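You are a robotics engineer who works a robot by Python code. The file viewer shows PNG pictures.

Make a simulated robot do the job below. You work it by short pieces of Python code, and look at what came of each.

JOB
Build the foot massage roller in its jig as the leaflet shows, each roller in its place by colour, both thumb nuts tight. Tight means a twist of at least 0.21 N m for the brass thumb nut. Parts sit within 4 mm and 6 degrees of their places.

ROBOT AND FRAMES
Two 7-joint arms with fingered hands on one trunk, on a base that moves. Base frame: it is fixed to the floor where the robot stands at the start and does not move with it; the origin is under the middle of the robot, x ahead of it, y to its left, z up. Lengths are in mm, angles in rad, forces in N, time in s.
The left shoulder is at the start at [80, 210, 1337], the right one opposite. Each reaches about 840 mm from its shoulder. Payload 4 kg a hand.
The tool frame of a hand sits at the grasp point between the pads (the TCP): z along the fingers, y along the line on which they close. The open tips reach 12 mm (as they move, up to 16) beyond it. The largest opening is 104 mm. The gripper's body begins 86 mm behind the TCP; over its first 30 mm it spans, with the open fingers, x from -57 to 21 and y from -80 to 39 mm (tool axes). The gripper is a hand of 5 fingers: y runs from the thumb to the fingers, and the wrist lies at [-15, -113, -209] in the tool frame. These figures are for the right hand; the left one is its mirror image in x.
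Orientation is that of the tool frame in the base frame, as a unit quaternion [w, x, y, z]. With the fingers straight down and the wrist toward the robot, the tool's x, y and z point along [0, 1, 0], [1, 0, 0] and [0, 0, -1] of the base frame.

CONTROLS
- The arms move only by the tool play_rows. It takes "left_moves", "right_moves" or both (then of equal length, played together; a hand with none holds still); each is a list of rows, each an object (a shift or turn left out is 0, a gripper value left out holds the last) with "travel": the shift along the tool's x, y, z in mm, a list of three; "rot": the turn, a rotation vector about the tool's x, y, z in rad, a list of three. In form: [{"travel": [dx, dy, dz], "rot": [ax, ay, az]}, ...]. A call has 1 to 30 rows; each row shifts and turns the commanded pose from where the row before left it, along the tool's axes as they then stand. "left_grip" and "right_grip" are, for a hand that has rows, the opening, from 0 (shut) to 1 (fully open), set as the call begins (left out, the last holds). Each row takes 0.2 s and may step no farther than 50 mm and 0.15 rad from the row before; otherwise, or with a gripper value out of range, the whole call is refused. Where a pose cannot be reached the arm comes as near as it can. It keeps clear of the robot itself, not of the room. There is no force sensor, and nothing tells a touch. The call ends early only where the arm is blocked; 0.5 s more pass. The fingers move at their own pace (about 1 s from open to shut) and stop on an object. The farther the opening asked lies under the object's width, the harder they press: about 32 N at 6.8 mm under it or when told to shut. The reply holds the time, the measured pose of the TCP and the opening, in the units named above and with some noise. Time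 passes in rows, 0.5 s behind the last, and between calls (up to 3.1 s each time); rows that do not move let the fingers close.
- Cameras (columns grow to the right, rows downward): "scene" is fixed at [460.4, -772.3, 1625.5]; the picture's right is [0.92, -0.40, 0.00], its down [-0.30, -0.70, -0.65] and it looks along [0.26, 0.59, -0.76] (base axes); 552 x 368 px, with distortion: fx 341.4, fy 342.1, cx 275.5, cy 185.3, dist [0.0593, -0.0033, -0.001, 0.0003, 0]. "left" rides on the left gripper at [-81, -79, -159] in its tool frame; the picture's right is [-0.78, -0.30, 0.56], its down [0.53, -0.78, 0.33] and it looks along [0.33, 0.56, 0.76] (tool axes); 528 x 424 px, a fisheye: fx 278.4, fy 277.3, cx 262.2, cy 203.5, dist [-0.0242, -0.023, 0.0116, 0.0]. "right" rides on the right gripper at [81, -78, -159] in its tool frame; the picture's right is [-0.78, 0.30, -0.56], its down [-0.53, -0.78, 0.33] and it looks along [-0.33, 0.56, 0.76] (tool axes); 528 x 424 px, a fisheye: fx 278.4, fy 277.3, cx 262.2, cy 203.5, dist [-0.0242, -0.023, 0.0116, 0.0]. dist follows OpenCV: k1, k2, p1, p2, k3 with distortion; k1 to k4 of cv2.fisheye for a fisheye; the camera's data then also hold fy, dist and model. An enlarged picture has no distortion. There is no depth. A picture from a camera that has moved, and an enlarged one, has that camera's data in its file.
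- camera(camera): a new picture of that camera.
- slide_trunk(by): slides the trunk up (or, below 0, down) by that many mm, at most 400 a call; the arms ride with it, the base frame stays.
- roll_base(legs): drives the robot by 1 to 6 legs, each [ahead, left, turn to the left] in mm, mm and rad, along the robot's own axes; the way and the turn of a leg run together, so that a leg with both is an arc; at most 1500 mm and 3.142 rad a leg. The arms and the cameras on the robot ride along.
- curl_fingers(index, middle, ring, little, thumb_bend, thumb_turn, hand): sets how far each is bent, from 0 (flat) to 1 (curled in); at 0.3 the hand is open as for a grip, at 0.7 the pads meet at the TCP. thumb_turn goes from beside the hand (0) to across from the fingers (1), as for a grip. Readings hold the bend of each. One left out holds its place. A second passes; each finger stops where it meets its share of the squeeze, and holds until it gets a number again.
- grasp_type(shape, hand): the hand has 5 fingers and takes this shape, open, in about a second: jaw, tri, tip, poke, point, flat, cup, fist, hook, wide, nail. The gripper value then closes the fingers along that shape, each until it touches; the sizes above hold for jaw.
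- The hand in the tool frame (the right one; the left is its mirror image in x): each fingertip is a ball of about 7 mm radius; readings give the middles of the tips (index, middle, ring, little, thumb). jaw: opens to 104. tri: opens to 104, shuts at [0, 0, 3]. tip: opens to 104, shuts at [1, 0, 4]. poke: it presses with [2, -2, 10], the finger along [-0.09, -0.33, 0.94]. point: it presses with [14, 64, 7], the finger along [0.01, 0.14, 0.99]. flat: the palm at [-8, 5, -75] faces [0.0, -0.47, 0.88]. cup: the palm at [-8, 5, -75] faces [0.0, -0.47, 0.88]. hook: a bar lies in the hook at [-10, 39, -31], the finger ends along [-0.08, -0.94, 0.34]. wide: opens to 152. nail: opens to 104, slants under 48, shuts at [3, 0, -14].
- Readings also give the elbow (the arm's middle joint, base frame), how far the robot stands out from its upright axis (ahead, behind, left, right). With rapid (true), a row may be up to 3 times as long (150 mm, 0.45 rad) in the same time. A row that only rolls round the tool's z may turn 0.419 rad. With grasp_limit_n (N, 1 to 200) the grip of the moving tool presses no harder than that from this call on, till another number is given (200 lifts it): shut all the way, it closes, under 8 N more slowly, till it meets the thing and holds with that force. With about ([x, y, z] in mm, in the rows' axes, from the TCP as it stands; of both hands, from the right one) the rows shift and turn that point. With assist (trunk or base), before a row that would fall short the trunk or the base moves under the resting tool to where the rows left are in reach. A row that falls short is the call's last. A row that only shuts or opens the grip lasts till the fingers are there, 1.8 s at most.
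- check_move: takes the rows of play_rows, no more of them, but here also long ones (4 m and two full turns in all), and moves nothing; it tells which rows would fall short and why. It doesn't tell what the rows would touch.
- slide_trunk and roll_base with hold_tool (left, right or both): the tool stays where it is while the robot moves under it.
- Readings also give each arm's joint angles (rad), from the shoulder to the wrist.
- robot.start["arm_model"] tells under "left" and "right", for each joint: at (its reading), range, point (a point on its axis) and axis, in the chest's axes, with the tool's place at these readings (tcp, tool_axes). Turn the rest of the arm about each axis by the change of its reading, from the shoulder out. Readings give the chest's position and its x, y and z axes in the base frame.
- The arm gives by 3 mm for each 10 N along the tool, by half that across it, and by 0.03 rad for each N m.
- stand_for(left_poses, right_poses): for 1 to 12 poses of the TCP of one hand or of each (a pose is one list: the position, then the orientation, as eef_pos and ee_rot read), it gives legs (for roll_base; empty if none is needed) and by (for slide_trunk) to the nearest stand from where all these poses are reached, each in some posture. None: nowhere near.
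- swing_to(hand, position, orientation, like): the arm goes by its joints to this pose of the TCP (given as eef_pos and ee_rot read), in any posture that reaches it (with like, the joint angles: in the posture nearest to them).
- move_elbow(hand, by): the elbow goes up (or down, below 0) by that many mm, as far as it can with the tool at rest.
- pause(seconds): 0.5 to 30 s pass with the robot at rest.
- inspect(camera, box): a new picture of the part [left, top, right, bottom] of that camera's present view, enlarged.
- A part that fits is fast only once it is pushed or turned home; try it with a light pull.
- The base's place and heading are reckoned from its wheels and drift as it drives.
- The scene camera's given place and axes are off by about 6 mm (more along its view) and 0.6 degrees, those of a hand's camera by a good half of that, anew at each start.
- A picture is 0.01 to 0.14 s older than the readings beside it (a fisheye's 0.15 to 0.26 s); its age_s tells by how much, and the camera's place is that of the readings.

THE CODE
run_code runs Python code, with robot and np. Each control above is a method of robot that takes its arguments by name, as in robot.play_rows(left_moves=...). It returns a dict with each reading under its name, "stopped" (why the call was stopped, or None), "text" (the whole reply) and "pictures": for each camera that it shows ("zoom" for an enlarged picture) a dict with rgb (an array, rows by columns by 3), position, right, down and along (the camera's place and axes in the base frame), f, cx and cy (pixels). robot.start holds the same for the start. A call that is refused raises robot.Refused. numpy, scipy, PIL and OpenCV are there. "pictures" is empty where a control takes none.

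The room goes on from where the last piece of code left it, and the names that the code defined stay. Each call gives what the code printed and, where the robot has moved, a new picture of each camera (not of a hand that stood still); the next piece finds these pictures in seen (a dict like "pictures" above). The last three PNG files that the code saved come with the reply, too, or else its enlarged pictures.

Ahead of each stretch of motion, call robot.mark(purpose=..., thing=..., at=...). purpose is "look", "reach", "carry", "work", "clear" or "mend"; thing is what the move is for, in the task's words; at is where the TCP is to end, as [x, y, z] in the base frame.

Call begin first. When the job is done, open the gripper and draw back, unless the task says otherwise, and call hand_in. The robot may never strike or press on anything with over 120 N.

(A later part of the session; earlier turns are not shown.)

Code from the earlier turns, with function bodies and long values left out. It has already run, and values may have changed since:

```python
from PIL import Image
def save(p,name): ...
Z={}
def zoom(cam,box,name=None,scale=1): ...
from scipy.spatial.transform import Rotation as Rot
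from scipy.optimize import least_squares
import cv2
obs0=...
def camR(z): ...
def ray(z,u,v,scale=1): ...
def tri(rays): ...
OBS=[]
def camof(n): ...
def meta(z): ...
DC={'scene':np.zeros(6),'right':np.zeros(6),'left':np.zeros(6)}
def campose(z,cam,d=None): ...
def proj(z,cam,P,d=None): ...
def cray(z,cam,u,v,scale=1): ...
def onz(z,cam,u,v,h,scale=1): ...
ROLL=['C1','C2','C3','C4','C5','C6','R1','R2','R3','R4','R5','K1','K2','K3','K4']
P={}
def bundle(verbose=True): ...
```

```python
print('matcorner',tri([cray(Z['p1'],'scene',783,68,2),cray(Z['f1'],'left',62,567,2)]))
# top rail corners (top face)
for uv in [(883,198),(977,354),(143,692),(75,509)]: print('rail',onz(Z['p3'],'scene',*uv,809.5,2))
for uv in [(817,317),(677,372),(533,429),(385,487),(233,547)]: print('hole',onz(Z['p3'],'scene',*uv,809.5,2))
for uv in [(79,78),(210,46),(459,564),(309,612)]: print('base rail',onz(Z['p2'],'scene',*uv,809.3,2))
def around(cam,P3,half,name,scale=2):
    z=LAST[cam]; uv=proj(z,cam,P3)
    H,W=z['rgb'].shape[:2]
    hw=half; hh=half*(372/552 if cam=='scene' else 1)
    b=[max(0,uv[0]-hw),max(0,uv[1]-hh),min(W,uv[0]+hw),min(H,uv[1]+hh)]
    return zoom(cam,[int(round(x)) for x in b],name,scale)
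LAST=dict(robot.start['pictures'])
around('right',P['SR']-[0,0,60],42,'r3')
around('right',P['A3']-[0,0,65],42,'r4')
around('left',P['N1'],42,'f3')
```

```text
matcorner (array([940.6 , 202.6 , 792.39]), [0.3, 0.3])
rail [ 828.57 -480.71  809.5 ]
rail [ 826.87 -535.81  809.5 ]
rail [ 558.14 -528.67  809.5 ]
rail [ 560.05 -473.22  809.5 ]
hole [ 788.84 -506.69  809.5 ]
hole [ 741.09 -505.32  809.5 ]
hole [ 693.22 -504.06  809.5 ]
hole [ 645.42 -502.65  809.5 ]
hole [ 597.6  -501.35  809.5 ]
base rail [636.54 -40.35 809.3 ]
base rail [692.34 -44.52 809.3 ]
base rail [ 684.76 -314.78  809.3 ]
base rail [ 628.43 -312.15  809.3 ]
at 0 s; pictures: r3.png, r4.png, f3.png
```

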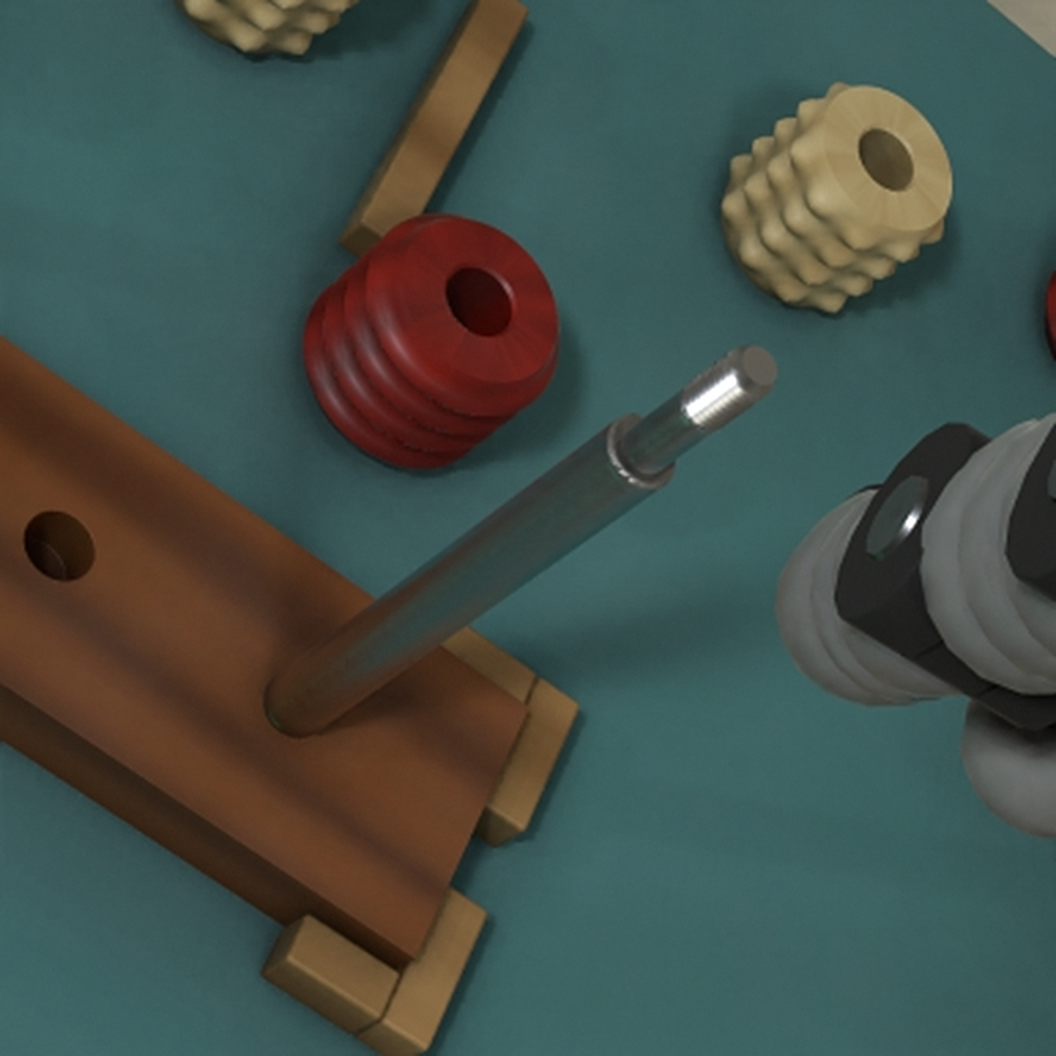

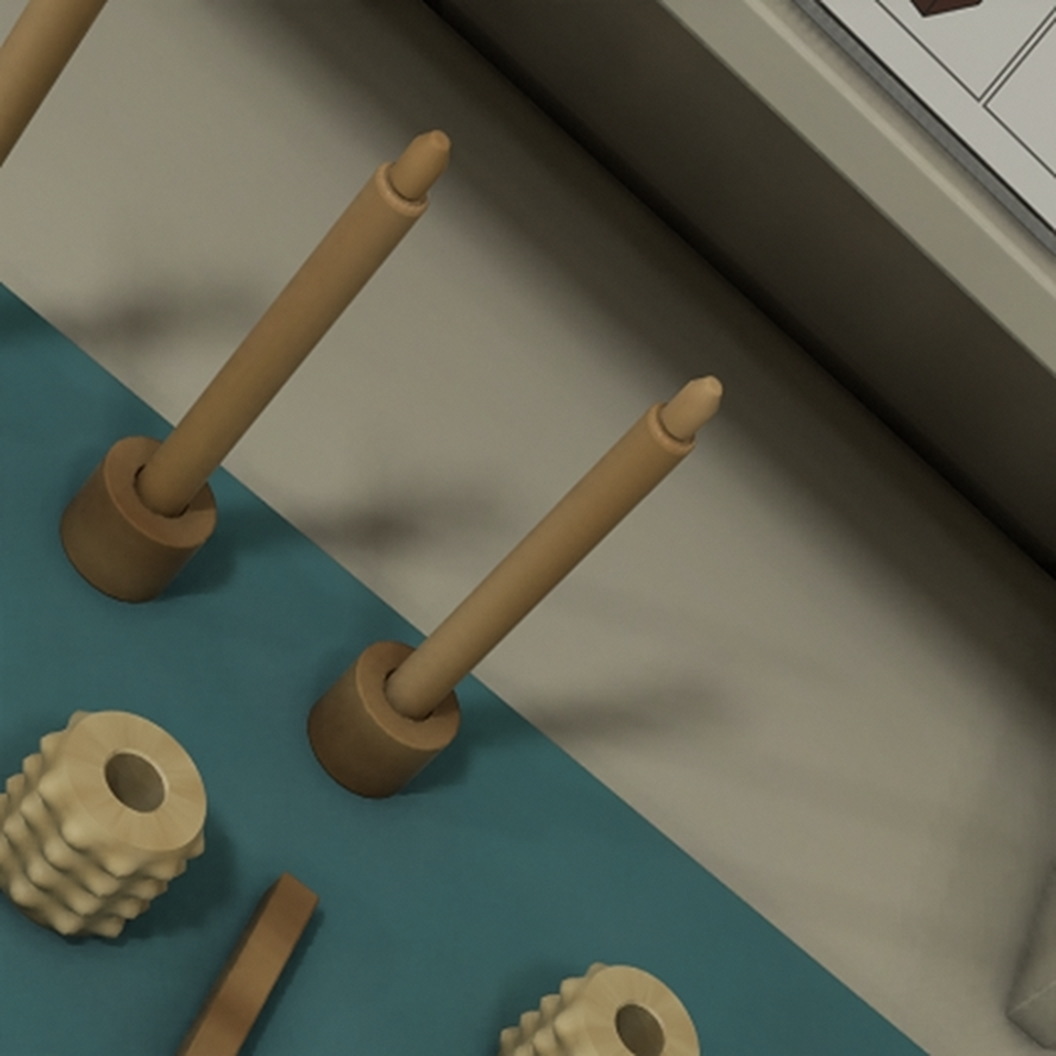

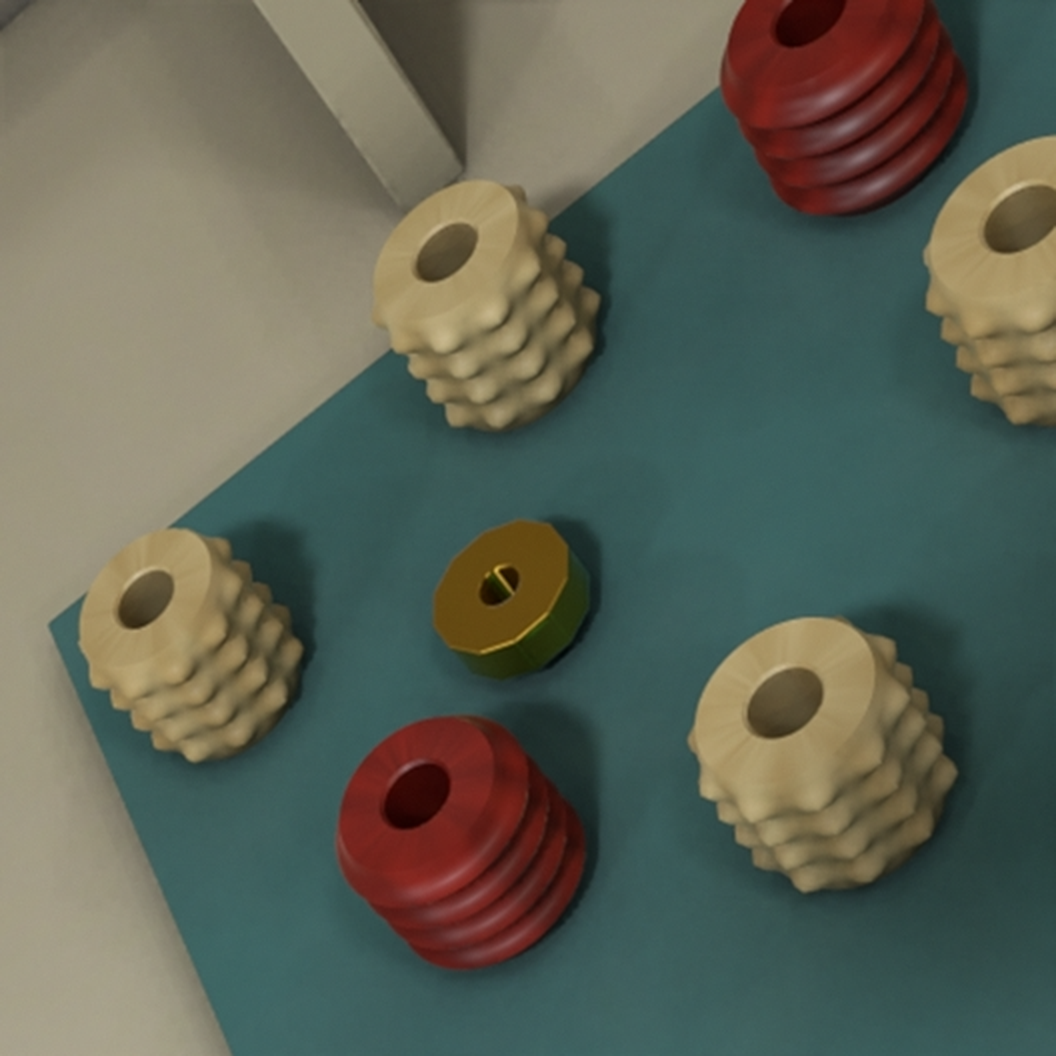

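```python
from PIL import ImageDraw
def ortho(z,cam,C,half=25,res=0.1,ax=((0,-1,0),(-1,0,0))):
    n=int(2*half/res); g=(np.arange(n)-(n-1)/2)*res
    U,V=np.meshgrid(g,g)
    Pw=np.asarray(C,float)+U[...,None]*np.array(ax[0])+V[...,None]*np.array(ax[1])
    uv=proj(z,cam,Pw).astype(np.float32)
    return cv2.remap(z['rgb'],uv[...,0],uv[...,1],cv2.INTER_CUBIC)
def grid(im,half,res,step=5,gain=1.0):
    im=np.clip(im.astype(float)*gain,0,255).astype(np.uint8)
    n=im.shape[0]; c=(n-1)/2
    for i in range(-int(half//step),int(half//step)+1):
        p=int(round(c+i*step/res))
        if 0<=p<n:
            for j in range(-int(half//step),int(half//step)+1):
                q=int(round(c+j*step/res))
                cv2.drawMarker(im,(p,q),(0,255,255) if (i==0 or j==0) else (255,255,0),cv2.MARKER_CROSS,5,1)
    return im
def sheet(ims,name,cols=3):
    while len(ims)%cols: ims=ims+[np.zeros_like(ims[0])]
    Image.fromarray(np.vstack([np.hstack(ims[i:i+cols]) for i in range(0,len(ims),cols)])).save(name+'.png')
ims=[]
for n,c,k in [('r3','right','R4'),('r3','right','C6'),('r3','right','H3'),('f3','left','N1'),('f1','left','K2'),('p3','scene','T2')]:
    ims.append(grid(ortho(Z[n],c,P[k],25,0.125),25,0.125,gain=1.5))
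sheet(ims,'o1')
def side(z,cam,C,hw,hh,res=0.2):
    o,R=campose(z,cam); d=np.array(C)-o; d[2]=0; d/=np.linalg.norm(d); rt=np.cross(d,[0,0,1])
    U,V=np.meshgrid(np.arange(-hw,hw+res/2,res),np.arange(-hh,hh+res/2,res))
    Pw=np.asarray(C,float)+U[...,None]*rt+V[...,None]*np.array([0,0,-1])
    uv=proj(z,cam,Pw).astype(np.float32)
    im=cv2.remap(z['rgb'],uv[...,0],uv[...,1],cv2.INTER_CUBIC)
    im=np.clip(im*1.4,0,255).astype(np.uint8)
    for zz in range(int(np.ceil((C[2]-hh)/10))*10,int(C[2]+hh),10):
        y=int(round((C[2]+hh-zz)/res)); cv2.putText(im,str(zz),(0,y+4),0,0.4,(255,255,0))
        for x in range(-int(hw//5)*5+5,int(hw),5): cv2.drawMarker(im,(int(round((x+hw)/res)),y),(0,255,255),cv2.MARKER_CROSS,4,1)
    return im
sheet([side(Z['r3'],'right',[*P['SR'][:2],870],25,90),side(Z['r4'],'right',[*P['A3'][:2],870],25,90),side(Z['p4'],'scene',[*P['A3'][:2],870],25,90),side(Z['p2'],'scene',[*P['SR'][:2],870],25,90),side(Z['p1'],'scene',[*P['N1'][:2],870],25,90)],'o2',5)
```

```text
at 0 s; pictures: o1.png, o2.png
```

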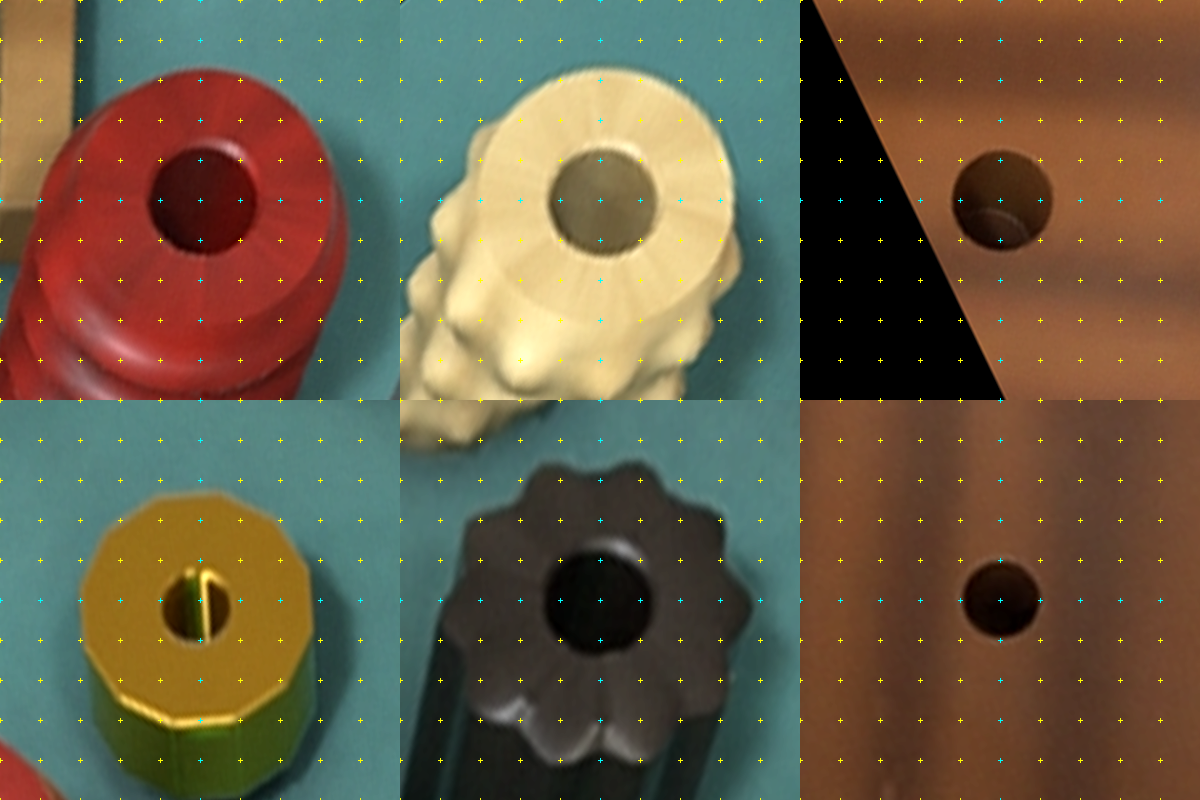

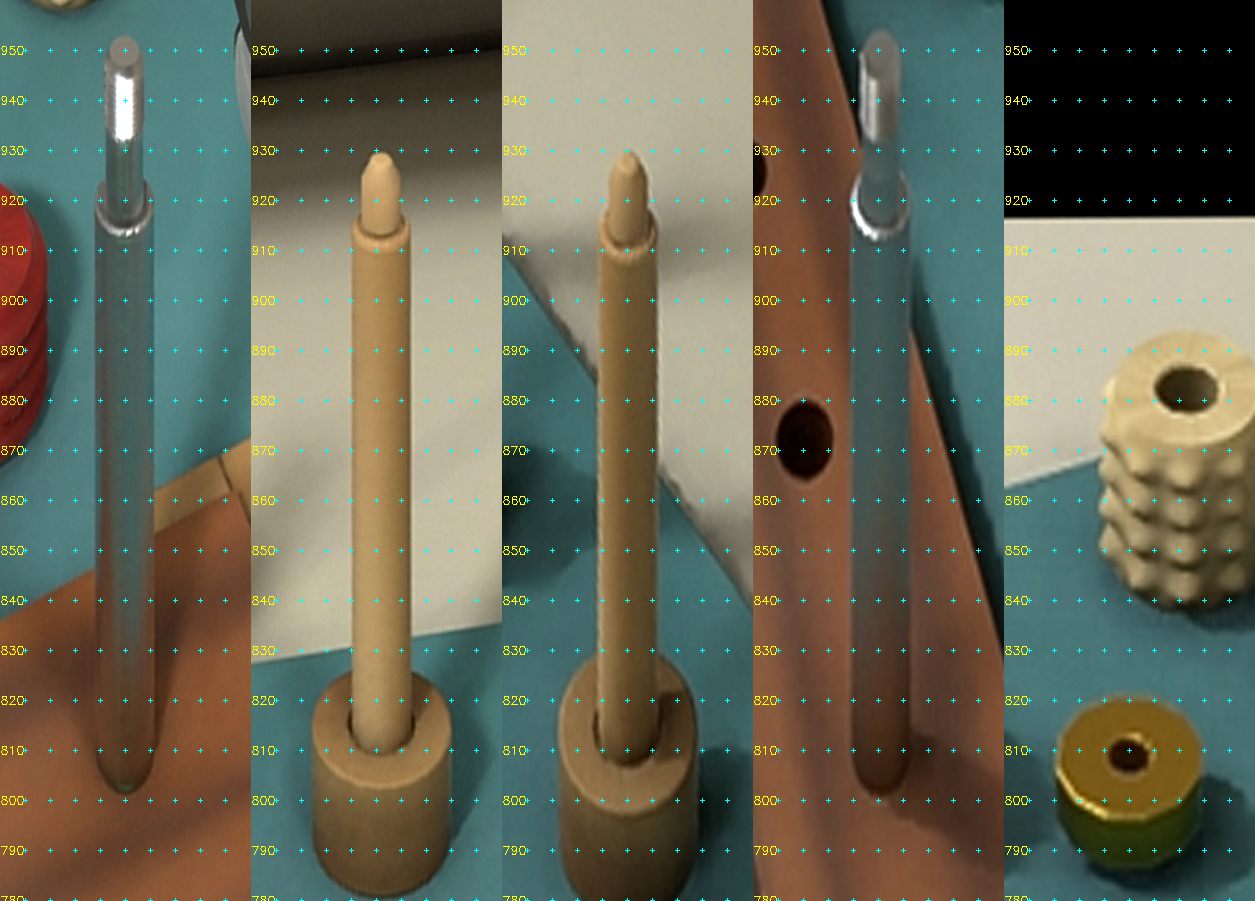

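```python
zoom('scene',[280,50,400,130],'p5',2)
zoom('scene',[370,160,520,260],'p6',2)
zoom('scene',[0,0,300,200],'p7',2)
```

```text
at 0 s; pictures: p5.png, p6.png, p7.png
```

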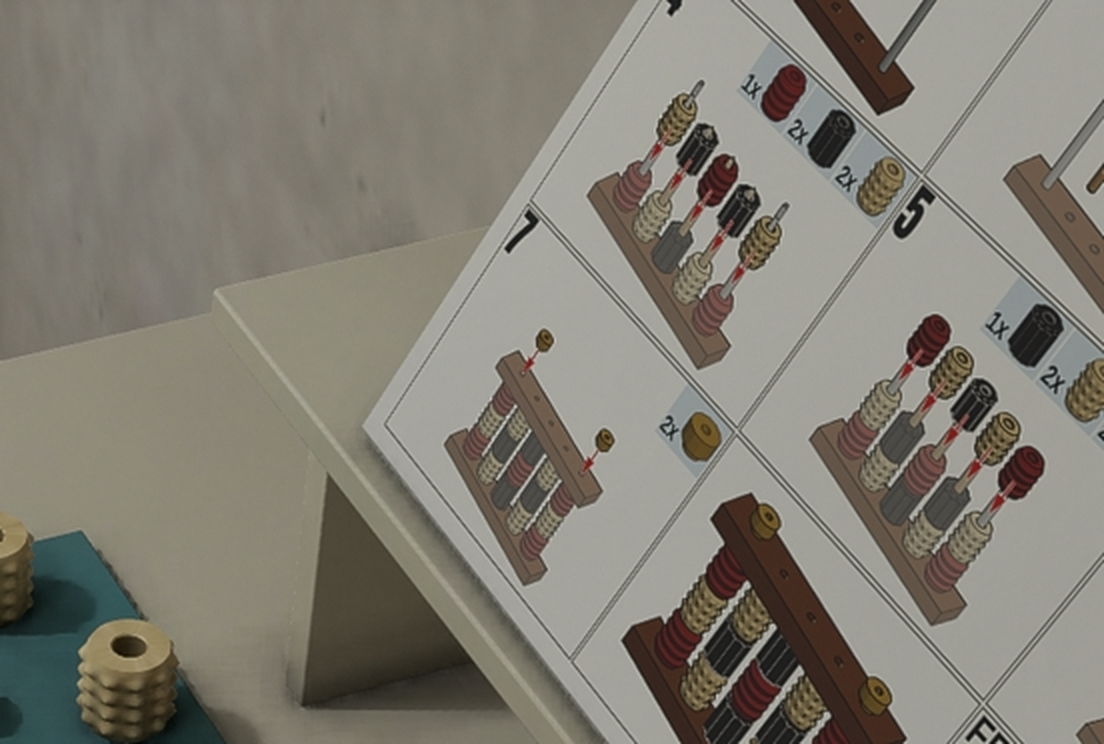

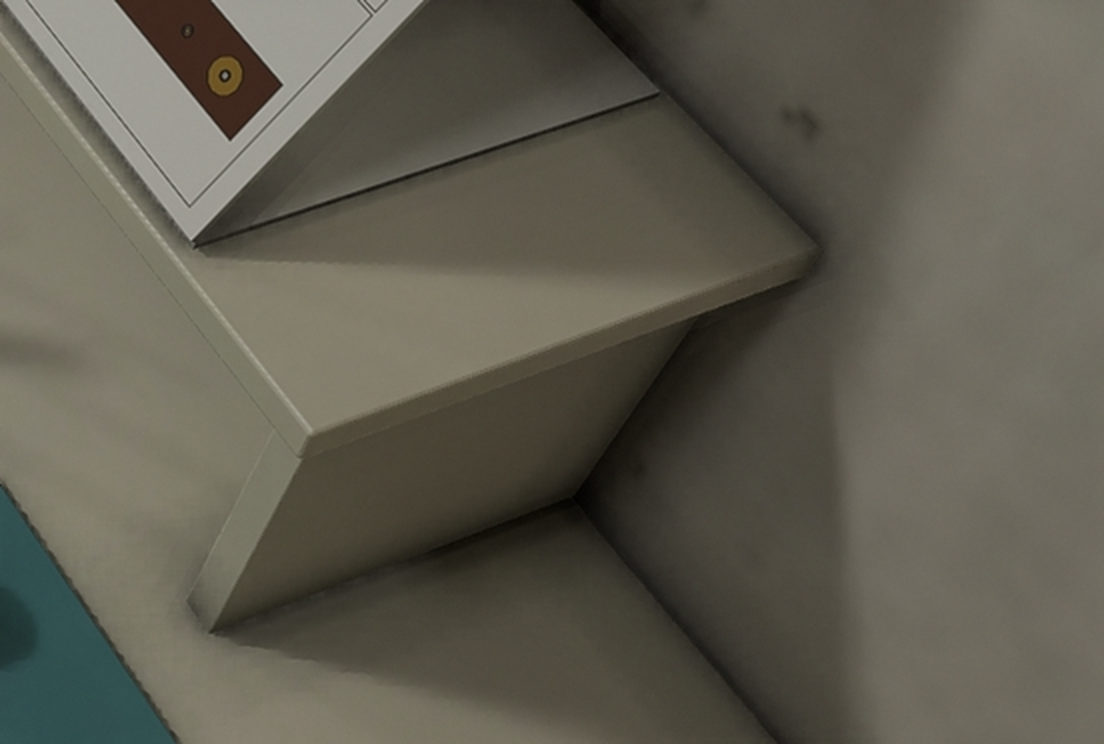

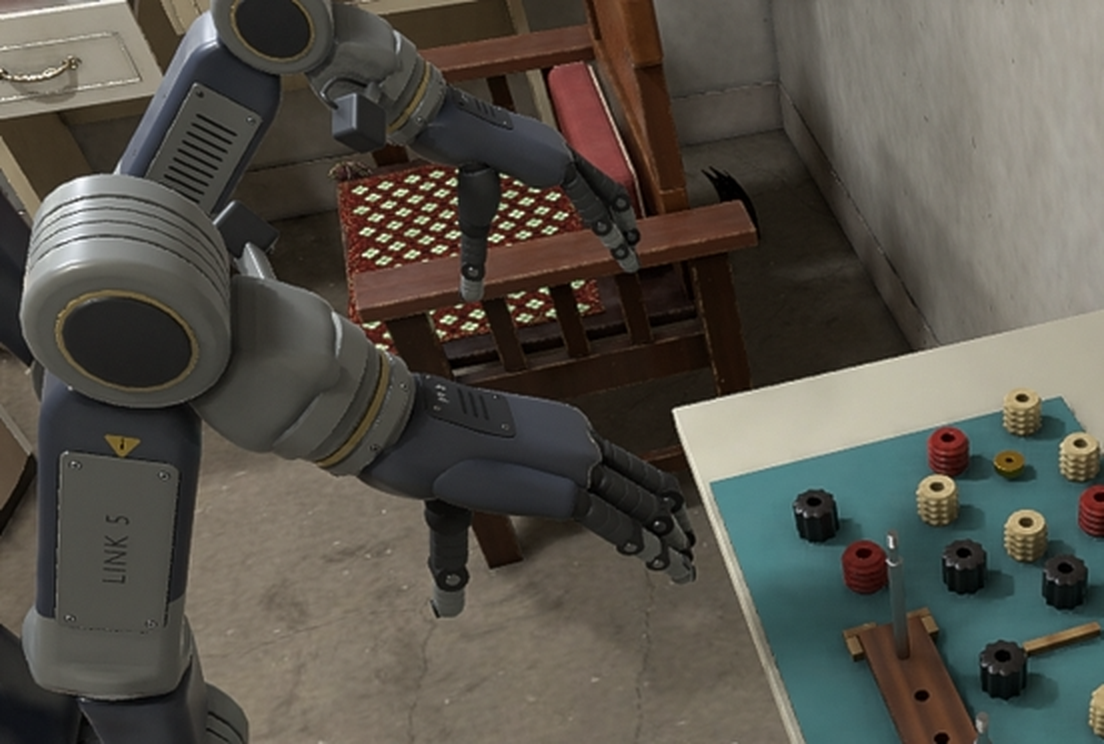

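```python
print('shelf L',tri([cray(Z['p5'],'scene',216,290,2),cray(Z['r1'],'right',803,170,2)]))
print('shelf R',tri([cray(Z['p6'],'scene',311,436,2),cray(Z['f2'],'left',695,22,2)]))
print('panel foot',onz(Z['p5'],'scene',302,706,790,2),onz(Z['p6'],'scene',213,631,790,2))
print('table corner',onz(Z['p7'],'scene',674,408,790,2), onz(Z['p3'],'scene',0,470,790,2))
AM=robot.start['arm_model']
def fk(hand,q,allp=False):
    m=AM[hand]; R=np.eye(3); t=np.zeros(3); pts=[]; axs=[]
    for i in range(7):
        p=np.array(m['point'][i]); a=np.array(m['axis'][i]); a=a/np.linalg.norm(a)
        pts.append(R@p+t); axs.append(R@a)
        Ri=Rot.from_rotvec(a*(q[i]-m['at'][i])).as_matrix()
        t=t+R@(p-Ri@p); R=R@Ri
    T=np.array(m['tool_axes']).T
    if allp: return R@np.array(m['tcp'])+t,R@T,np.array(pts),np.array(axs)
    return R@np.array(m['tcp'])+t,R@T
R0=np.array([[0,1,0],[1,0,0],[0,0,-1.]]).T
def RY(yaw,pitch=0,roll=0):
    return Rot.from_euler('z',yaw).as_matrix()@R0@Rot.from_rotvec([pitch,roll,0]).as_matrix()
def ik(hand,p,R,chest,q0=None,w=0.02):
    m=AM[hand]; rg=np.array(m['range']); q0=np.array(m['at'] if q0 is None else q0,float)
    q=np.clip(q0,rg[:,0]+.01,rg[:,1]-.01); tgt=np.array(p)-chest
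    for it in range(80):
        pp,RR,pts,axs=fk(hand,q,True)
        e=np.r_[(tgt-pp)/200,Rot.from_matrix(R@RR.T).as_rotvec()]
        J=np.vstack([np.cross(axs,pp-pts).T/200,axs.T])
        mid=rg.mean(1); hw=(rg[:,1]-rg[:,0])/2; s=(q-mid)/hw
        W=np.diag(1/(1+30*np.abs(s)**12))
        Ji=W@J.T@np.linalg.inv(J@W@J.T+1e-4*np.eye(6))
        dq=Ji@e+(np.eye(7)-Ji@J)@(-0.3*s**5)
        n=np.abs(dq).max()
        if n>.3: dq*=.3/n
        q=np.clip(q+dq,rg[:,0],rg[:,1])
    pp,RR,pts,axs=fk(hand,q,True)
    err=np.linalg.norm(tgt-pp)+200*np.linalg.norm(Rot.from_matrix(R@RR.T).as_rotvec())
    return q,err,pts[3]+chest,np.min(np.minimum(q-rg[:,0],rg[:,1]-q))
for chest in [np.array([220,-140,1250.]),np.array([260,-140,1250.]),np.array([260,-140,1320.])]:
    print(chest)
    for hand,p in [('left',[906,87,815]),('left',[883,172,815]),('left',[648,108,815]),('left',[658,-273,880]),('left',[658,-273,990]),('left',[663,-81,990]),('right',[887,-113,900]),('right',[861,-409,815]),('right',[693,-504,805]),('right',[663,-81,990]),('right',[658,-273,990])]:
        q,e,el,mg=ik(hand,p,RY(0),chest); print(hand,p,q,round(e,1),el,round(mg,2))
```

```text
shelf L (array([946.61, 112.34, 962.33]), [0.2, 0.2])
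shelf R (array([ 930.21, -482.99,  962.09]), [0.7, 0.7])
panel foot [976.35  69.12 790.  ] [ 963.36 -464.57  790.  ]
table corner [569.28 343.84 790.  ] [ 546.26 -446.13  790.  ]
[ 220. -140. 1250.]
left [906, 87, 815] [ 0.06  0.77  0.02  0.73  0.04 -0.87 -0.09] 0.0 [ 492.59   81.17 1022.16] 0.7
left [883, 172, 815] [ 0.21  0.73  0.07  0.8   0.15 -0.92 -0.33] 0.0 [ 479.67  107.7  1014.4 ] 0.77
left [648, 108, 815] [ 0.1  -0.1   0.11  1.84  0.15 -1.11 -0.23] 0.0 [248.47  63.05 953.6 ] 0.73
left [658, -273, 880] [-1.04  0.52  0.17  1.36 -0.57 -1.44  0.82] 0.0 [361.92 -45.4  980.4 ] 0.57
left [658, -273, 990] [-1.38  0.82  0.7   1.49 -0.89 -1.53  0.47] 0.0 [ 324.4  -136.9  1034.05] 0.48
left [663, -81, 990] [-1.41  0.76  1.19  2.   -0.74 -1.5  -0.18] 0.0 [ 311.1  -132.19 1028.39] 0.46
right [887, -113, 900] [-0.4   0.93 -0.09  0.75 -0.23 -1.11  0.52] 0.0 [ 509.15 -261.24 1056.46] 0.71
right [861, -409, 815] [ 0.1   0.62  0.12  0.99  0.08 -0.97 -0.24] 0.0 [ 454.57 -363.12  994.52] 0.95
right [693, -504, 805] [ 0.33  0.19  0.25  1.53  0.32 -1.18 -0.63] 0.0 [ 334.08 -356.9   951.97] 0.83
right [663, -81, 990] [-1.39  0.74  0.83  1.72 -0.83 -1.54  0.26] 0.0 [ 317.19 -158.8  1018.97] 0.47
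right [658, -273, 990] [-1.34  1.15  1.57  2.11 -0.78 -1.3  -0.75] 0.0 [ 340.8   -78.77 1127.75] 0.45
[ 260. -140. 1250.]
left [906, 87, 815] [ 0.06  0.62  0.02  0.99  0.04 -0.96 -0.09] 0.0 [494.22  79.35 994.13] 0.95
left [883, 172, 815] [ 0.22  0.59  0.08  1.03  0.16 -1.   -0.34] 0.0 [483.35 101.54 989.48] 1.0
left [648, 108, 815] [ 0.09 -0.24  0.14  1.95  0.18 -1.08 -0.25] 0.0 [246.97  59.46 963.57] 0.62
left [658, -273, 880] [-1.16  0.45  0.21  1.46 -0.6  -1.5   0.87] 0.0 [379.22 -35.87 972.1 ] 0.51
left [658, -273, 990] [-1.45  0.74  0.64  1.59 -0.88 -1.62  0.53] 0.0 [ 348.05 -120.35 1017.98] 0.39
left [663, -81, 990] [-1.48  0.56  1.09  2.12 -0.66 -1.64 -0.01] 0.0 [333.27 -81.85 990.91] 0.37
right [887, -113, 900] [-0.45  0.8  -0.05  0.99 -0.27 -1.21  0.51] 0.0 [ 518.73 -264.56 1026.4 ] 0.79
right [861, -409, 815] [ 0.1   0.48  0.12  1.19  0.09 -1.04 -0.25] 0.0 [ 457.93 -359.66  975.16] 0.97
right [693, -504, 805] [ 0.32  0.07  0.3   1.65  0.37 -1.2  -0.68] 0.0 [ 342.79 -345.25  949.68] 0.81
right [663, -81, 990] [-1.46  0.63  0.77  1.83 -0.81 -1.64  0.34] 0.0 [ 341.56 -182.95 1000.21] 0.37
right [658, -273, 990] [-1.46  1.28  1.7   2.25 -0.79 -1.21 -0.86] 0.0 [ 349.82  -61.2  1167.02] 0.31
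[ 260. -140. 1320.]
left [906, 87, 815] [ 0.06  0.62  0.02  0.75  0.06 -0.73 -0.11] 0.0 [ 495.47   79.58 1064.91] 0.71
left [883, 172, 815] [ 0.22  0.59  0.09  0.8   0.2  -0.78 -0.41] 0.0 [ 483.5   101.31 1059.54] 0.77
left [648, 108, 815] [ 0.08 -0.26  0.14  1.73  0.21 -0.84 -0.29] 0.0 [ 240.77   59.91 1035.57] 0.84
left [658, -273, 880] [-0.87  0.38 -0.2   1.31 -0.49 -1.37  1.09] 0.0 [ 401.35    0.69 1034.89] 0.64
left [658, -273, 990] [-1.3   0.54  0.41  1.52 -0.69 -1.55  0.74] 0.0 [ 366.33  -64.81 1053.22] 0.46
left [663, -81, 990] [-0.63  0.1   0.07  2.04 -0.33 -1.58  0.47] 0.0 [ 345.51   62.77 1019.78] 0.43
right [887, -113, 900] [-0.42  0.75 -0.11  0.83 -0.27 -1.02  0.6 ] 0.0 [ 511.71 -274.33 1087.48] 0.79
right [861, -409, 815] [ 0.1   0.47  0.14  0.97  0.11 -0.81 -0.3 ] 0.0 [ 454.65 -358.71 1043.7 ] 0.94
right [693, -504, 805] [ 0.28  0.05  0.35  1.44  0.42 -0.98 -0.78] 0.0 [ 336.28 -342.36 1019.68] 1.02
right [663, -81, 990] [-1.25  0.37  0.47  1.76 -0.6  -1.57  0.61] 0.0 [ 357.95 -258.99 1034.41] 0.44
right [658, -273, 990] [-0.13 -0.02 -0.16  2.16 -0.17 -1.51  0.24] 0.0 [ 312.42 -356.31 1020.67] 0.41
at 0 s; pictures: none, as the robot has not moved
```

```python
z=zoom('scene',[0,180,282,368],'p8',2)
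z=zoom('right',[0,100,330,424],'r5',2)
def quat(R):
    q=Rot.from_matrix(R).as_quat(); return [q[3],q[0],q[1],q[2]]
q0=quat(R0)
print(robot.stand_for(left_poses=[[906,87,815]+q0,[883,172,815]+q0,[648,108,815]+q0,[658,-273,990]+q0,[663,-81,990]+q0],right_poses=[[887,-113,900]+q0,[861,-409,815]+q0,[693,-504,805]+q0,[663,-81,990]+q0,[658,-273,990]+q0]))
```

```text
{'stopped': None, 'text': 'legs: [[300.0, -150.0, 0.0]]\nby: -100.0', 'legs': [[300.0, -150.0, 0.0]], 'by': -100.0, 'pictures': {}}
at 0 s; pictures: scene, p8.png, r5.png
```

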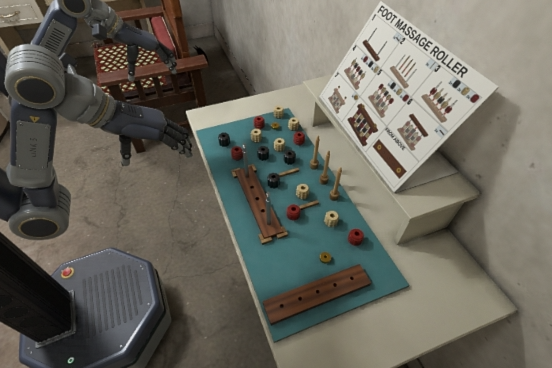

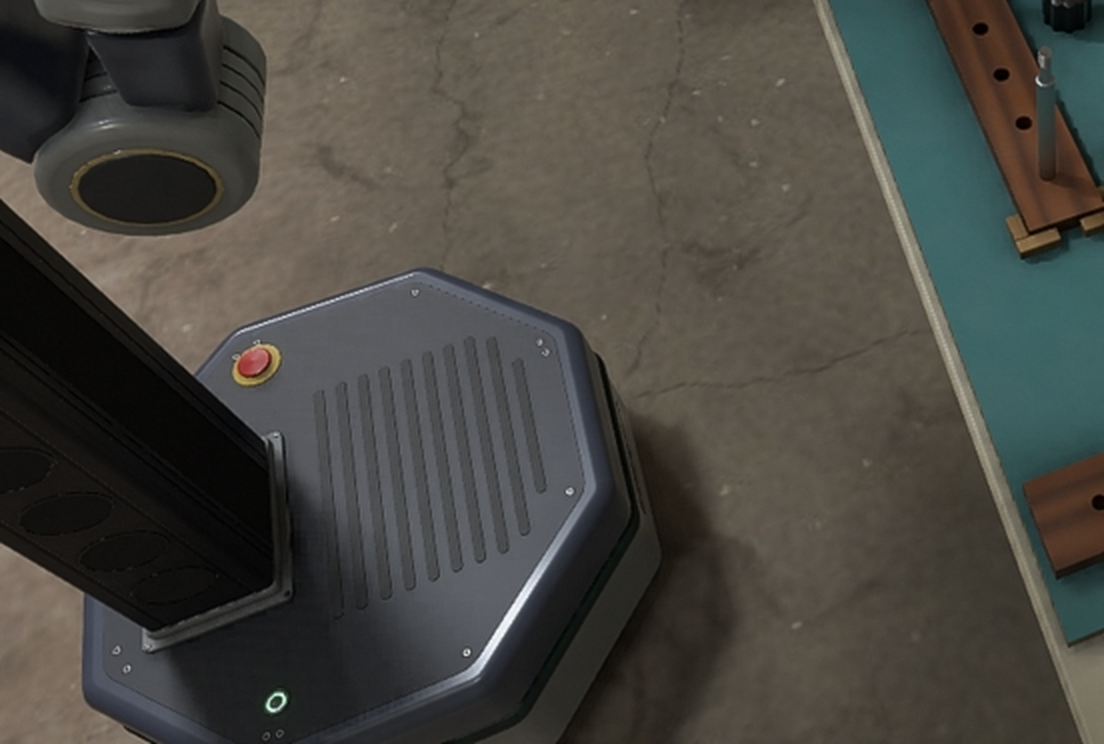

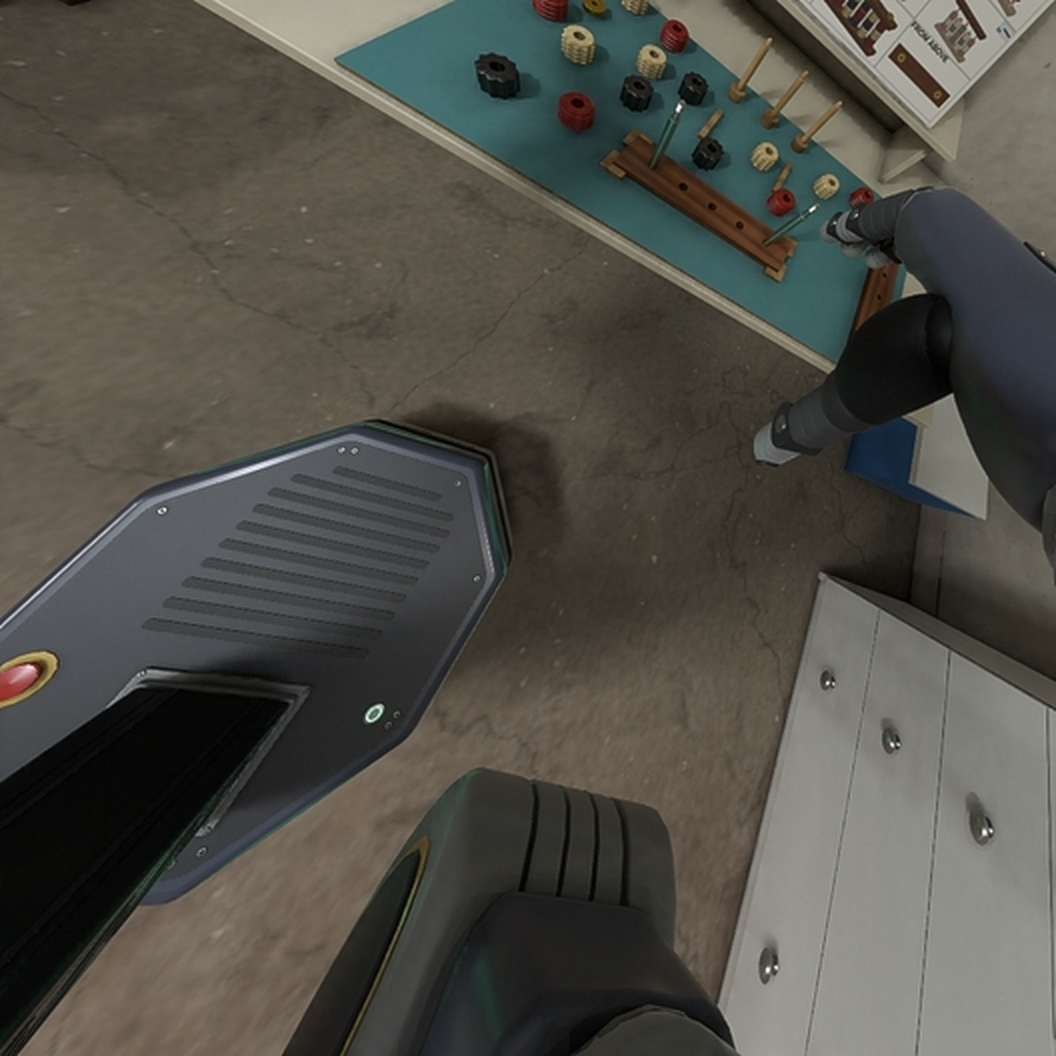

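```python
print('drawers',onz(Z['r5'],'right',822,575,0,2))
robot.mark(purpose='reach',thing='wooden axle',at=[696,-362,1125])
r=robot.roll_base(legs=[[260,-140,0]])
print(r['text'])
r=robot.grasp_type(shape='tri',hand='right')
print(r['text'])
```

```text
drawers [  207.71 -1152.51     0.  ]
t: 2.8
left_eef_pos: [761.9, 21.1, 1070.0]
left_ee_rot: [0.0, 0.709, 0.705, -0.001]
left_grip_width: 103.6
left_shape: jaw
left_bend: [0.3, 0.3, 0.3, 0.3, 0.3, 0.97]
left_fingertips: [[-6.3, 58.0, 2.4], [11.0, 58.2, 5.1], [28.5, 60.3, -0.6], [43.0, 57.5, -19.3], [-0.1, -59.0, 1.9]]
left_joint angles: [-0.072, 0.398, -0.028, 1.962, -0.051, -1.717, 0.077]
left_elbow: [448.1, 61.9, 1052.6]
right_eef_pos: [704.3, -365.6, 1124.7]
right_ee_rot: [-0.002, 0.71, 0.704, 0.0]
right_grip_width: 103.5
right_shape: jaw
right_bend: [0.3, 0.3, 0.3, 0.3, 0.3, 0.97]
right_fingertips: [[5.8, 57.8, 3.0], [-10.9, 58.7, 4.4], [-28.3, 59.1, 0.2], [-44.0, 56.5, -19.0], [-0.1, -58.7, 1.5]]
right_joint angles: [0.094, 0.475, 0.014, 2.183, 0.066, -2.012, -0.059]
right_elbow: [469.8, -364.6, 1061.7]
trunk travel left (down, up): [-712.0, 128.0]
robot x, y, heading: [272.8, -141.8, -0.009]
stands out: [566.0, 270.0, 279.0, 284.0]
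chest position: [272.8, -142.6, 1337.3]
chest axes: [[1.0, -0.0072, -0.0025], [0.0072, 1.0, 0.0004], [0.0025, -0.0004, 1.0]]
t: 3.7
left_eef_pos: [761.5, 21.4, 1070.1]
left_ee_rot: [0.0, 0.709, 0.705, -0.001]
left_grip_width: 103.6
left_shape: jaw
left_bend: [0.3, 0.3, 0.3, 0.3, 0.3, 0.97]
left_fingertips: [[-6.3, 58.0, 2.4], [11.0, 58.2, 5.1], [28.5, 60.3, -0.6], [43.0, 57.5, -19.3], [-0.1, -59.0, 1.9]]
left_joint angles: [-0.072, 0.398, -0.028, 1.962, -0.051, -1.717, 0.077]
left_elbow: [448.1, 61.9, 1052.6]
right_eef_pos: [703.8, -365.3, 1124.8]
right_ee_rot: [-0.002, 0.71, 0.704, 0.0]
right_grip_width: 102.0
right_shape: tri
right_bend: [0.31, 0.3, 0.92, 0.92, 0.3, 0.97]
right_fingertips: [[7.5, 57.7, 2.9], [-9.4, 59.2, 4.0], [-25.7, -7.7, -49.9], [-37.1, -8.7, -56.2], [-0.1, -58.7, 1.5]]
right_joint angles: [0.094, 0.475, 0.014, 2.182, 0.065, -2.012, -0.059]
right_elbow: [469.8, -364.6, 1061.7]
trunk travel left (down, up): [-712.0, 128.0]
robot x, y, heading: [272.8, -141.8, -0.009]
stands out: [566.0, 270.0, 279.0, 283.0]
chest position: [273.8, -141.2, 1335.9]
chest axes: [[1.0, -0.0071, -0.0021], [0.0071, 1.0, 0.0001], [0.0021, -0.0001, 1.0]]
at 4 s; pictures: scene, right, left
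```

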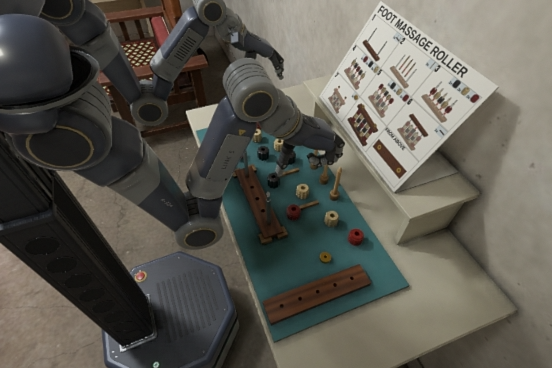

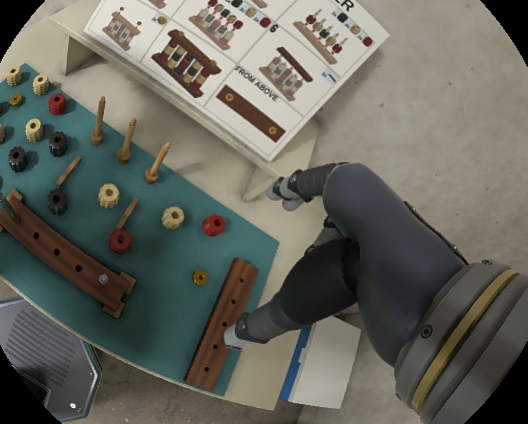

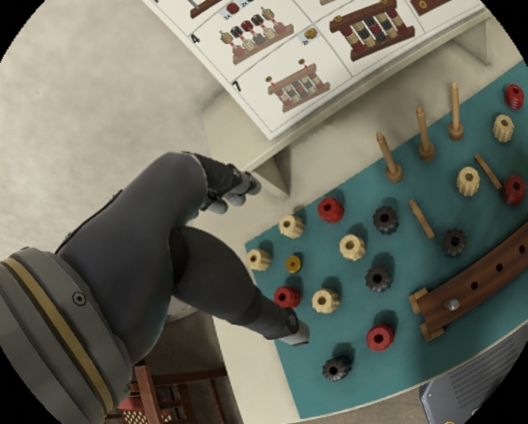

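```python
import time
from scipy import ndimage as ndi
ST=r
def view(cam):
    rr=robot.camera(camera=cam); LAST[cam]=rr['pictures'][cam]; return LAST[cam]
def zoomat(cam,P3,half=None,name=None,scale=2):
    z=LAST[cam]; uv=proj(z,cam,P3); H,W=z['rgb'].shape[:2]
    if not(3<uv[0]<W-3 and 3<uv[1]<H-3): return None
    if half is None: half=32 if cam!='scene' else 46
    hw=half; hh=half*(372/552 if cam=='scene' else 1)
    cx=np.clip(uv[0],hw,W-hw); cy=np.clip(uv[1],hh,H-hh)
    try: return zoom(cam,[int(round(x)) for x in (cx-hw,cy-hh,cx+hw,cy+hh)],name,scale)
    except robot.Refused as e: print('refused',e); return None
def fitcirc(z,cam,C,rad,search=5,ax=((0,-1,0),(-1,0,0)),sign=1,band=1.2):
    res=0.1; half=rad+search+3
    im=ortho(z,cam,C,half,res,ax); g=np.log(ndi.gaussian_filter(im.astype(float).sum(2),1.5)+25)*sign
    n=g.shape[0]; c0=(n-1)/2
    th=np.linspace(0,2*np.pi,72,endpoint=False); cs=np.c_[np.cos(th),np.sin(th)]
    ss=np.arange(-search,search+.01,0.4)/res; X,Y=np.meshgrid(ss,ss)
    def samp(x,y): return ndi.map_coordinates(g,[y,x],order=1,mode='nearest')
    f=lambda rr: samp(c0+X[...,None]+rr/res*cs[:,0],c0+Y[...,None]+rr/res*cs[:,1])
    sc=np.minimum(f(rad+.7)-f(rad-.7),0.35).mean(-1)
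    i=np.unravel_index(sc.argmax(),sc.shape); c=np.array([c0+X[i],c0+Y[i]]); R=rad/res
    for it in range(2):
        rs=R+np.arange(-band,band+.01,0.05)/res
        prof=np.exp(sign*samp(c[0]+cs[:,0,None]*rs,c[1]+cs[:,1,None]*rs))*sign
        d=np.gradient(prof,axis=1); k=d.argmax(1); pts=c+cs*rs[k][:,None]
        s=least_squares(lambda p:np.linalg.norm(pts-p[:2],axis=1)-p[2],[*c,R],loss='cauchy',f_scale=1.0)
        c=s.x[:2];R=s.x[2]
    inl=np.mean(np.abs(s.fun)<2.0)
    Pw=np.asarray(C,float)+(c[0]-c0)*res*np.array(ax[0])+(c[1]-c0)*res*np.array(ax[1])
    vis=np.clip(im*1.5,0,255).astype(np.uint8); cv2.circle(vis,(int(c[0]*16),int(c[1]*16)),int(R*16),(0,255,0),1,cv2.LINE_AA,4)
    return Pw,R*res,inl,sc.max(),cv2.resize(vis,(200,200),interpolation=cv2.INTER_AREA)
for n,(x,y) in zip(['T3','T4','T5'],[(693.22,-504.06),(645.42,-502.65),(597.6,-501.35)]): P[n]=np.array([x,y,809.5])
RAD={n:6.75 for n in ROLL}; RAD.update({n:6.3 for n in ['H1','H2','H3']}); RAD.update({'T%d'%i:4.75 for i in range(1,6)}); RAD.update({'N1':4.3,'N2':4.3,'SL':2.9,'SR':2.9})
def observe(cam,names,search=5,fresh=True,tag=None,zs=None,show=True,verbose=True):
    if fresh and zs is None: view(cam)
    out={};ims=[]
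    for n in names:
        if zs is None: z=zoomat(cam,P[n])
        else:
            z=None
            for zz in zs:
                uv=proj(zz,cam,P[n]); H,W=zz['rgb'].shape[:2]
                if 20<uv[0]<W-20 and 20<uv[1]<H-20 and (z is None or zz['f']>z['f']): z=zz
        if z is None: continue
        Pw,R,inl,sc,vis=fitcirc(z,cam,P[n],RAD[n],search)
        ok=inl>0.6 and abs(R-RAD[n])<0.5 and sc>0.1
        cv2.putText(vis,'%s %.2f %.2f %s'%(n,R,inl,'' if ok else 'BAD'),(2,12),0,0.45,(255,255,0)); ims.append(vis)
        if ok: out[n]=(meta(z),proj(z,cam,Pw),Pw)
        if verbose: print(cam,n,'d',(Pw-P[n])[:2],'R %.2f inl %.2f sc %.2f'%(R,inl,sc),ok)
    if show and ims: sheet(ims,tag or ('obs_'+cam),6)
    return out
FE=ROLL+['H1','H2','H3','T1','T2','T3','T4','T5','N2']
t0=time.time()
oR=observe('right',FE,search=9)
oL=observe('left',FE,search=9)
oS=observe('scene',FE,search=3)
print(time.time()-t0)
```

```text
right C1 d [-1.97 -3.14] R 6.84 inl 0.62 sc 0.35 True
right C2 d [-2.13 -3.05] R 6.72 inl 0.69 sc 0.35 True
right C4 d [-2.22 -2.93] R 6.75 inl 0.79 sc 0.35 True
right C5 d [-2.76 -2.19] R 6.96 inl 0.76 sc 0.35 True
right C6 d [-3.23 -2.09] R 6.91 inl 0.82 sc 0.35 True
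right R2 d [-2.73 -3.21] R 6.80 inl 0.78 sc 0.35 True
right R4 d [-2.19 -2.08] R 7.17 inl 0.67 sc 0.22 True
right R5 d [-3.67 -1.75] R 6.83 inl 0.90 sc 0.35 True
right K2 d [-2.28 -3.19] R 6.78 inl 0.75 sc 0.35 True
right K3 d [-2.77 -2.73] R 6.85 inl 0.65 sc 0.35 True
right K4 d [-2.5  -2.62] R 6.75 inl 0.69 sc 0.35 True
right H1 d [-2.3  -2.39] R 6.28 inl 0.97 sc 0.35 True
right H2 d [-2.36 -2.19] R 6.26 inl 0.92 sc 0.35 True
right H3 d [-2.41 -1.98] R 6.25 inl 0.92 sc 0.35 True
right T1 d [-3.12 -1.48] R 4.81 inl 1.00 sc 0.35 True
right T2 d [-3.14 -1.42] R 4.82 inl 1.00 sc 0.35 True
right T3 d [-2.97 -1.14] R 4.82 inl 1.00 sc 0.35 True
right T4 d [-2.94 -1.15] R 4.83 inl 0.97 sc 0.35 True
right T5 d [-2.83 -0.99] R 4.82 inl 1.00 sc 0.35 True
right N2 d [-3.17 -1.62] R 4.33 inl 1.00 sc 0.35 True
left C1 d [-3.29 -2.94] R 6.71 inl 0.76 sc 0.35 True
left C2 d [-3.8  -2.43] R 6.75 inl 0.82 sc 0.35 True
left C3 d [-3.04 -1.61] R 7.02 inl 0.68 sc 0.35 True
left C4 d [-3.26 -1.51] R 6.71 inl 0.75 sc 0.35 True
left C5 d [-3.78 -0.02] R 6.73 inl 0.94 sc 0.35 True
left C6 d [-4.53  0.51] R 6.73 inl 0.93 sc 0.35 True
left R1 d [-2.93 -2.65] R 6.77 inl 0.74 sc 0.35 True
left R2 d [-4.34 -1.78] R 6.81 inl 0.76 sc 0.35 True
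left R3 d [-2.41 -1.09] R 7.12 inl 0.74 sc 0.35 True
left R4 d [-3.42  0.34] R 6.85 inl 0.69 sc 0.34 True
left R5 d [-5.06  1.13] R 6.66 inl 0.74 sc 0.35 True
left K1 d [-2.09 -1.71] R 7.34 inl 0.94 sc 0.35 False
left K2 d [-3.09 -1.04] R 7.09 inl 0.74 sc 0.35 True
left K3 d [-4.16 -0.75] R 6.92 inl 0.82 sc 0.35 True
left K4 d [-3.22 -0.64] R 7.40 inl 0.72 sc 0.33 False
left H1 d [-3.   -0.58] R 6.21 inl 0.90 sc 0.35 True
left H2 d [-3.03 -0.28] R 6.23 inl 0.97 sc 0.35 True
left H3 d [-3.25 -0.07] R 6.23 inl 1.00 sc 0.35 True
scene C1 d [-0.15  3.71] R 6.07 inl 0.31 sc 0.08 False
scene C2 d [ 0.85 -2.96] R 6.91 inl 0.29 sc 0.03 False
scene C3 d [ 0.19 -0.47] R 6.63 inl 0.61 sc 0.19 True
scene C4 d [ 0.29 -0.44] R 6.67 inl 0.74 sc 0.35 True
scene C5 d [ 0.18 -0.46] R 6.75 inl 0.75 sc 0.35 True
scene C6 d [-0.04 -0.65] R 6.76 inl 0.75 sc 0.35 True
scene R1 d [2.9  1.94] R 6.77 inl 0.32 sc 0.05 False
scene R2 d [-2.08  3.01] R 6.48 inl 0.26 sc -0.01 False
scene R3 d [2.   2.69] R 6.85 inl 0.22 sc 0.00 False
scene R4 d [ 0.09 -0.82] R 6.77 inl 0.79 sc 0.35 True
scene R5 d [-0.42 -0.39] R 6.80 inl 0.85 sc 0.35 True
scene K1 d [ 2.49 -1.81] R 6.88 inl 0.24 sc 0.03 False
scene K2 d [ 0.11 -0.66] R 6.66 inl 0.94 sc 0.35 True
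scene K3 d [ 0.16 -0.26] R 6.62 inl 0.44 sc 0.10 False
scene K4 d [-0.   -0.71] R 6.71 inl 0.85 sc 0.35 True
scene H1 d [-0.05 -0.32] R 6.23 inl 1.00 sc 0.35 True
scene H2 d [ 0.03 -0.22] R 6.24 inl 1.00 sc 0.35 True
scene H3 d [-0.03 -0.3 ] R 6.24 inl 1.00 sc 0.35 True
scene T1 d [ 0.14 -0.19] R 4.81 inl 1.00 sc 0.35 True
scene T2 d [ 0.07 -0.25] R 4.82 inl 1.00 sc 0.35 True
scene T3 d [ 0.08 -0.17] R 4.81 inl 0.99 sc 0.35 True
scene T4 d [ 0.01 -0.24] R 4.80 inl 1.00 sc 0.35 True
scene T5 d [-0.04 -0.23] R 4.83 inl 1.00 sc 0.35 True
scene N2 d [-0.15 -0.35] R 4.31 inl 1.00 sc 0.35 True
76.49491786956787
at 4 s; pictures: obs_right.png, obs_left.png, obs_scene.png
```

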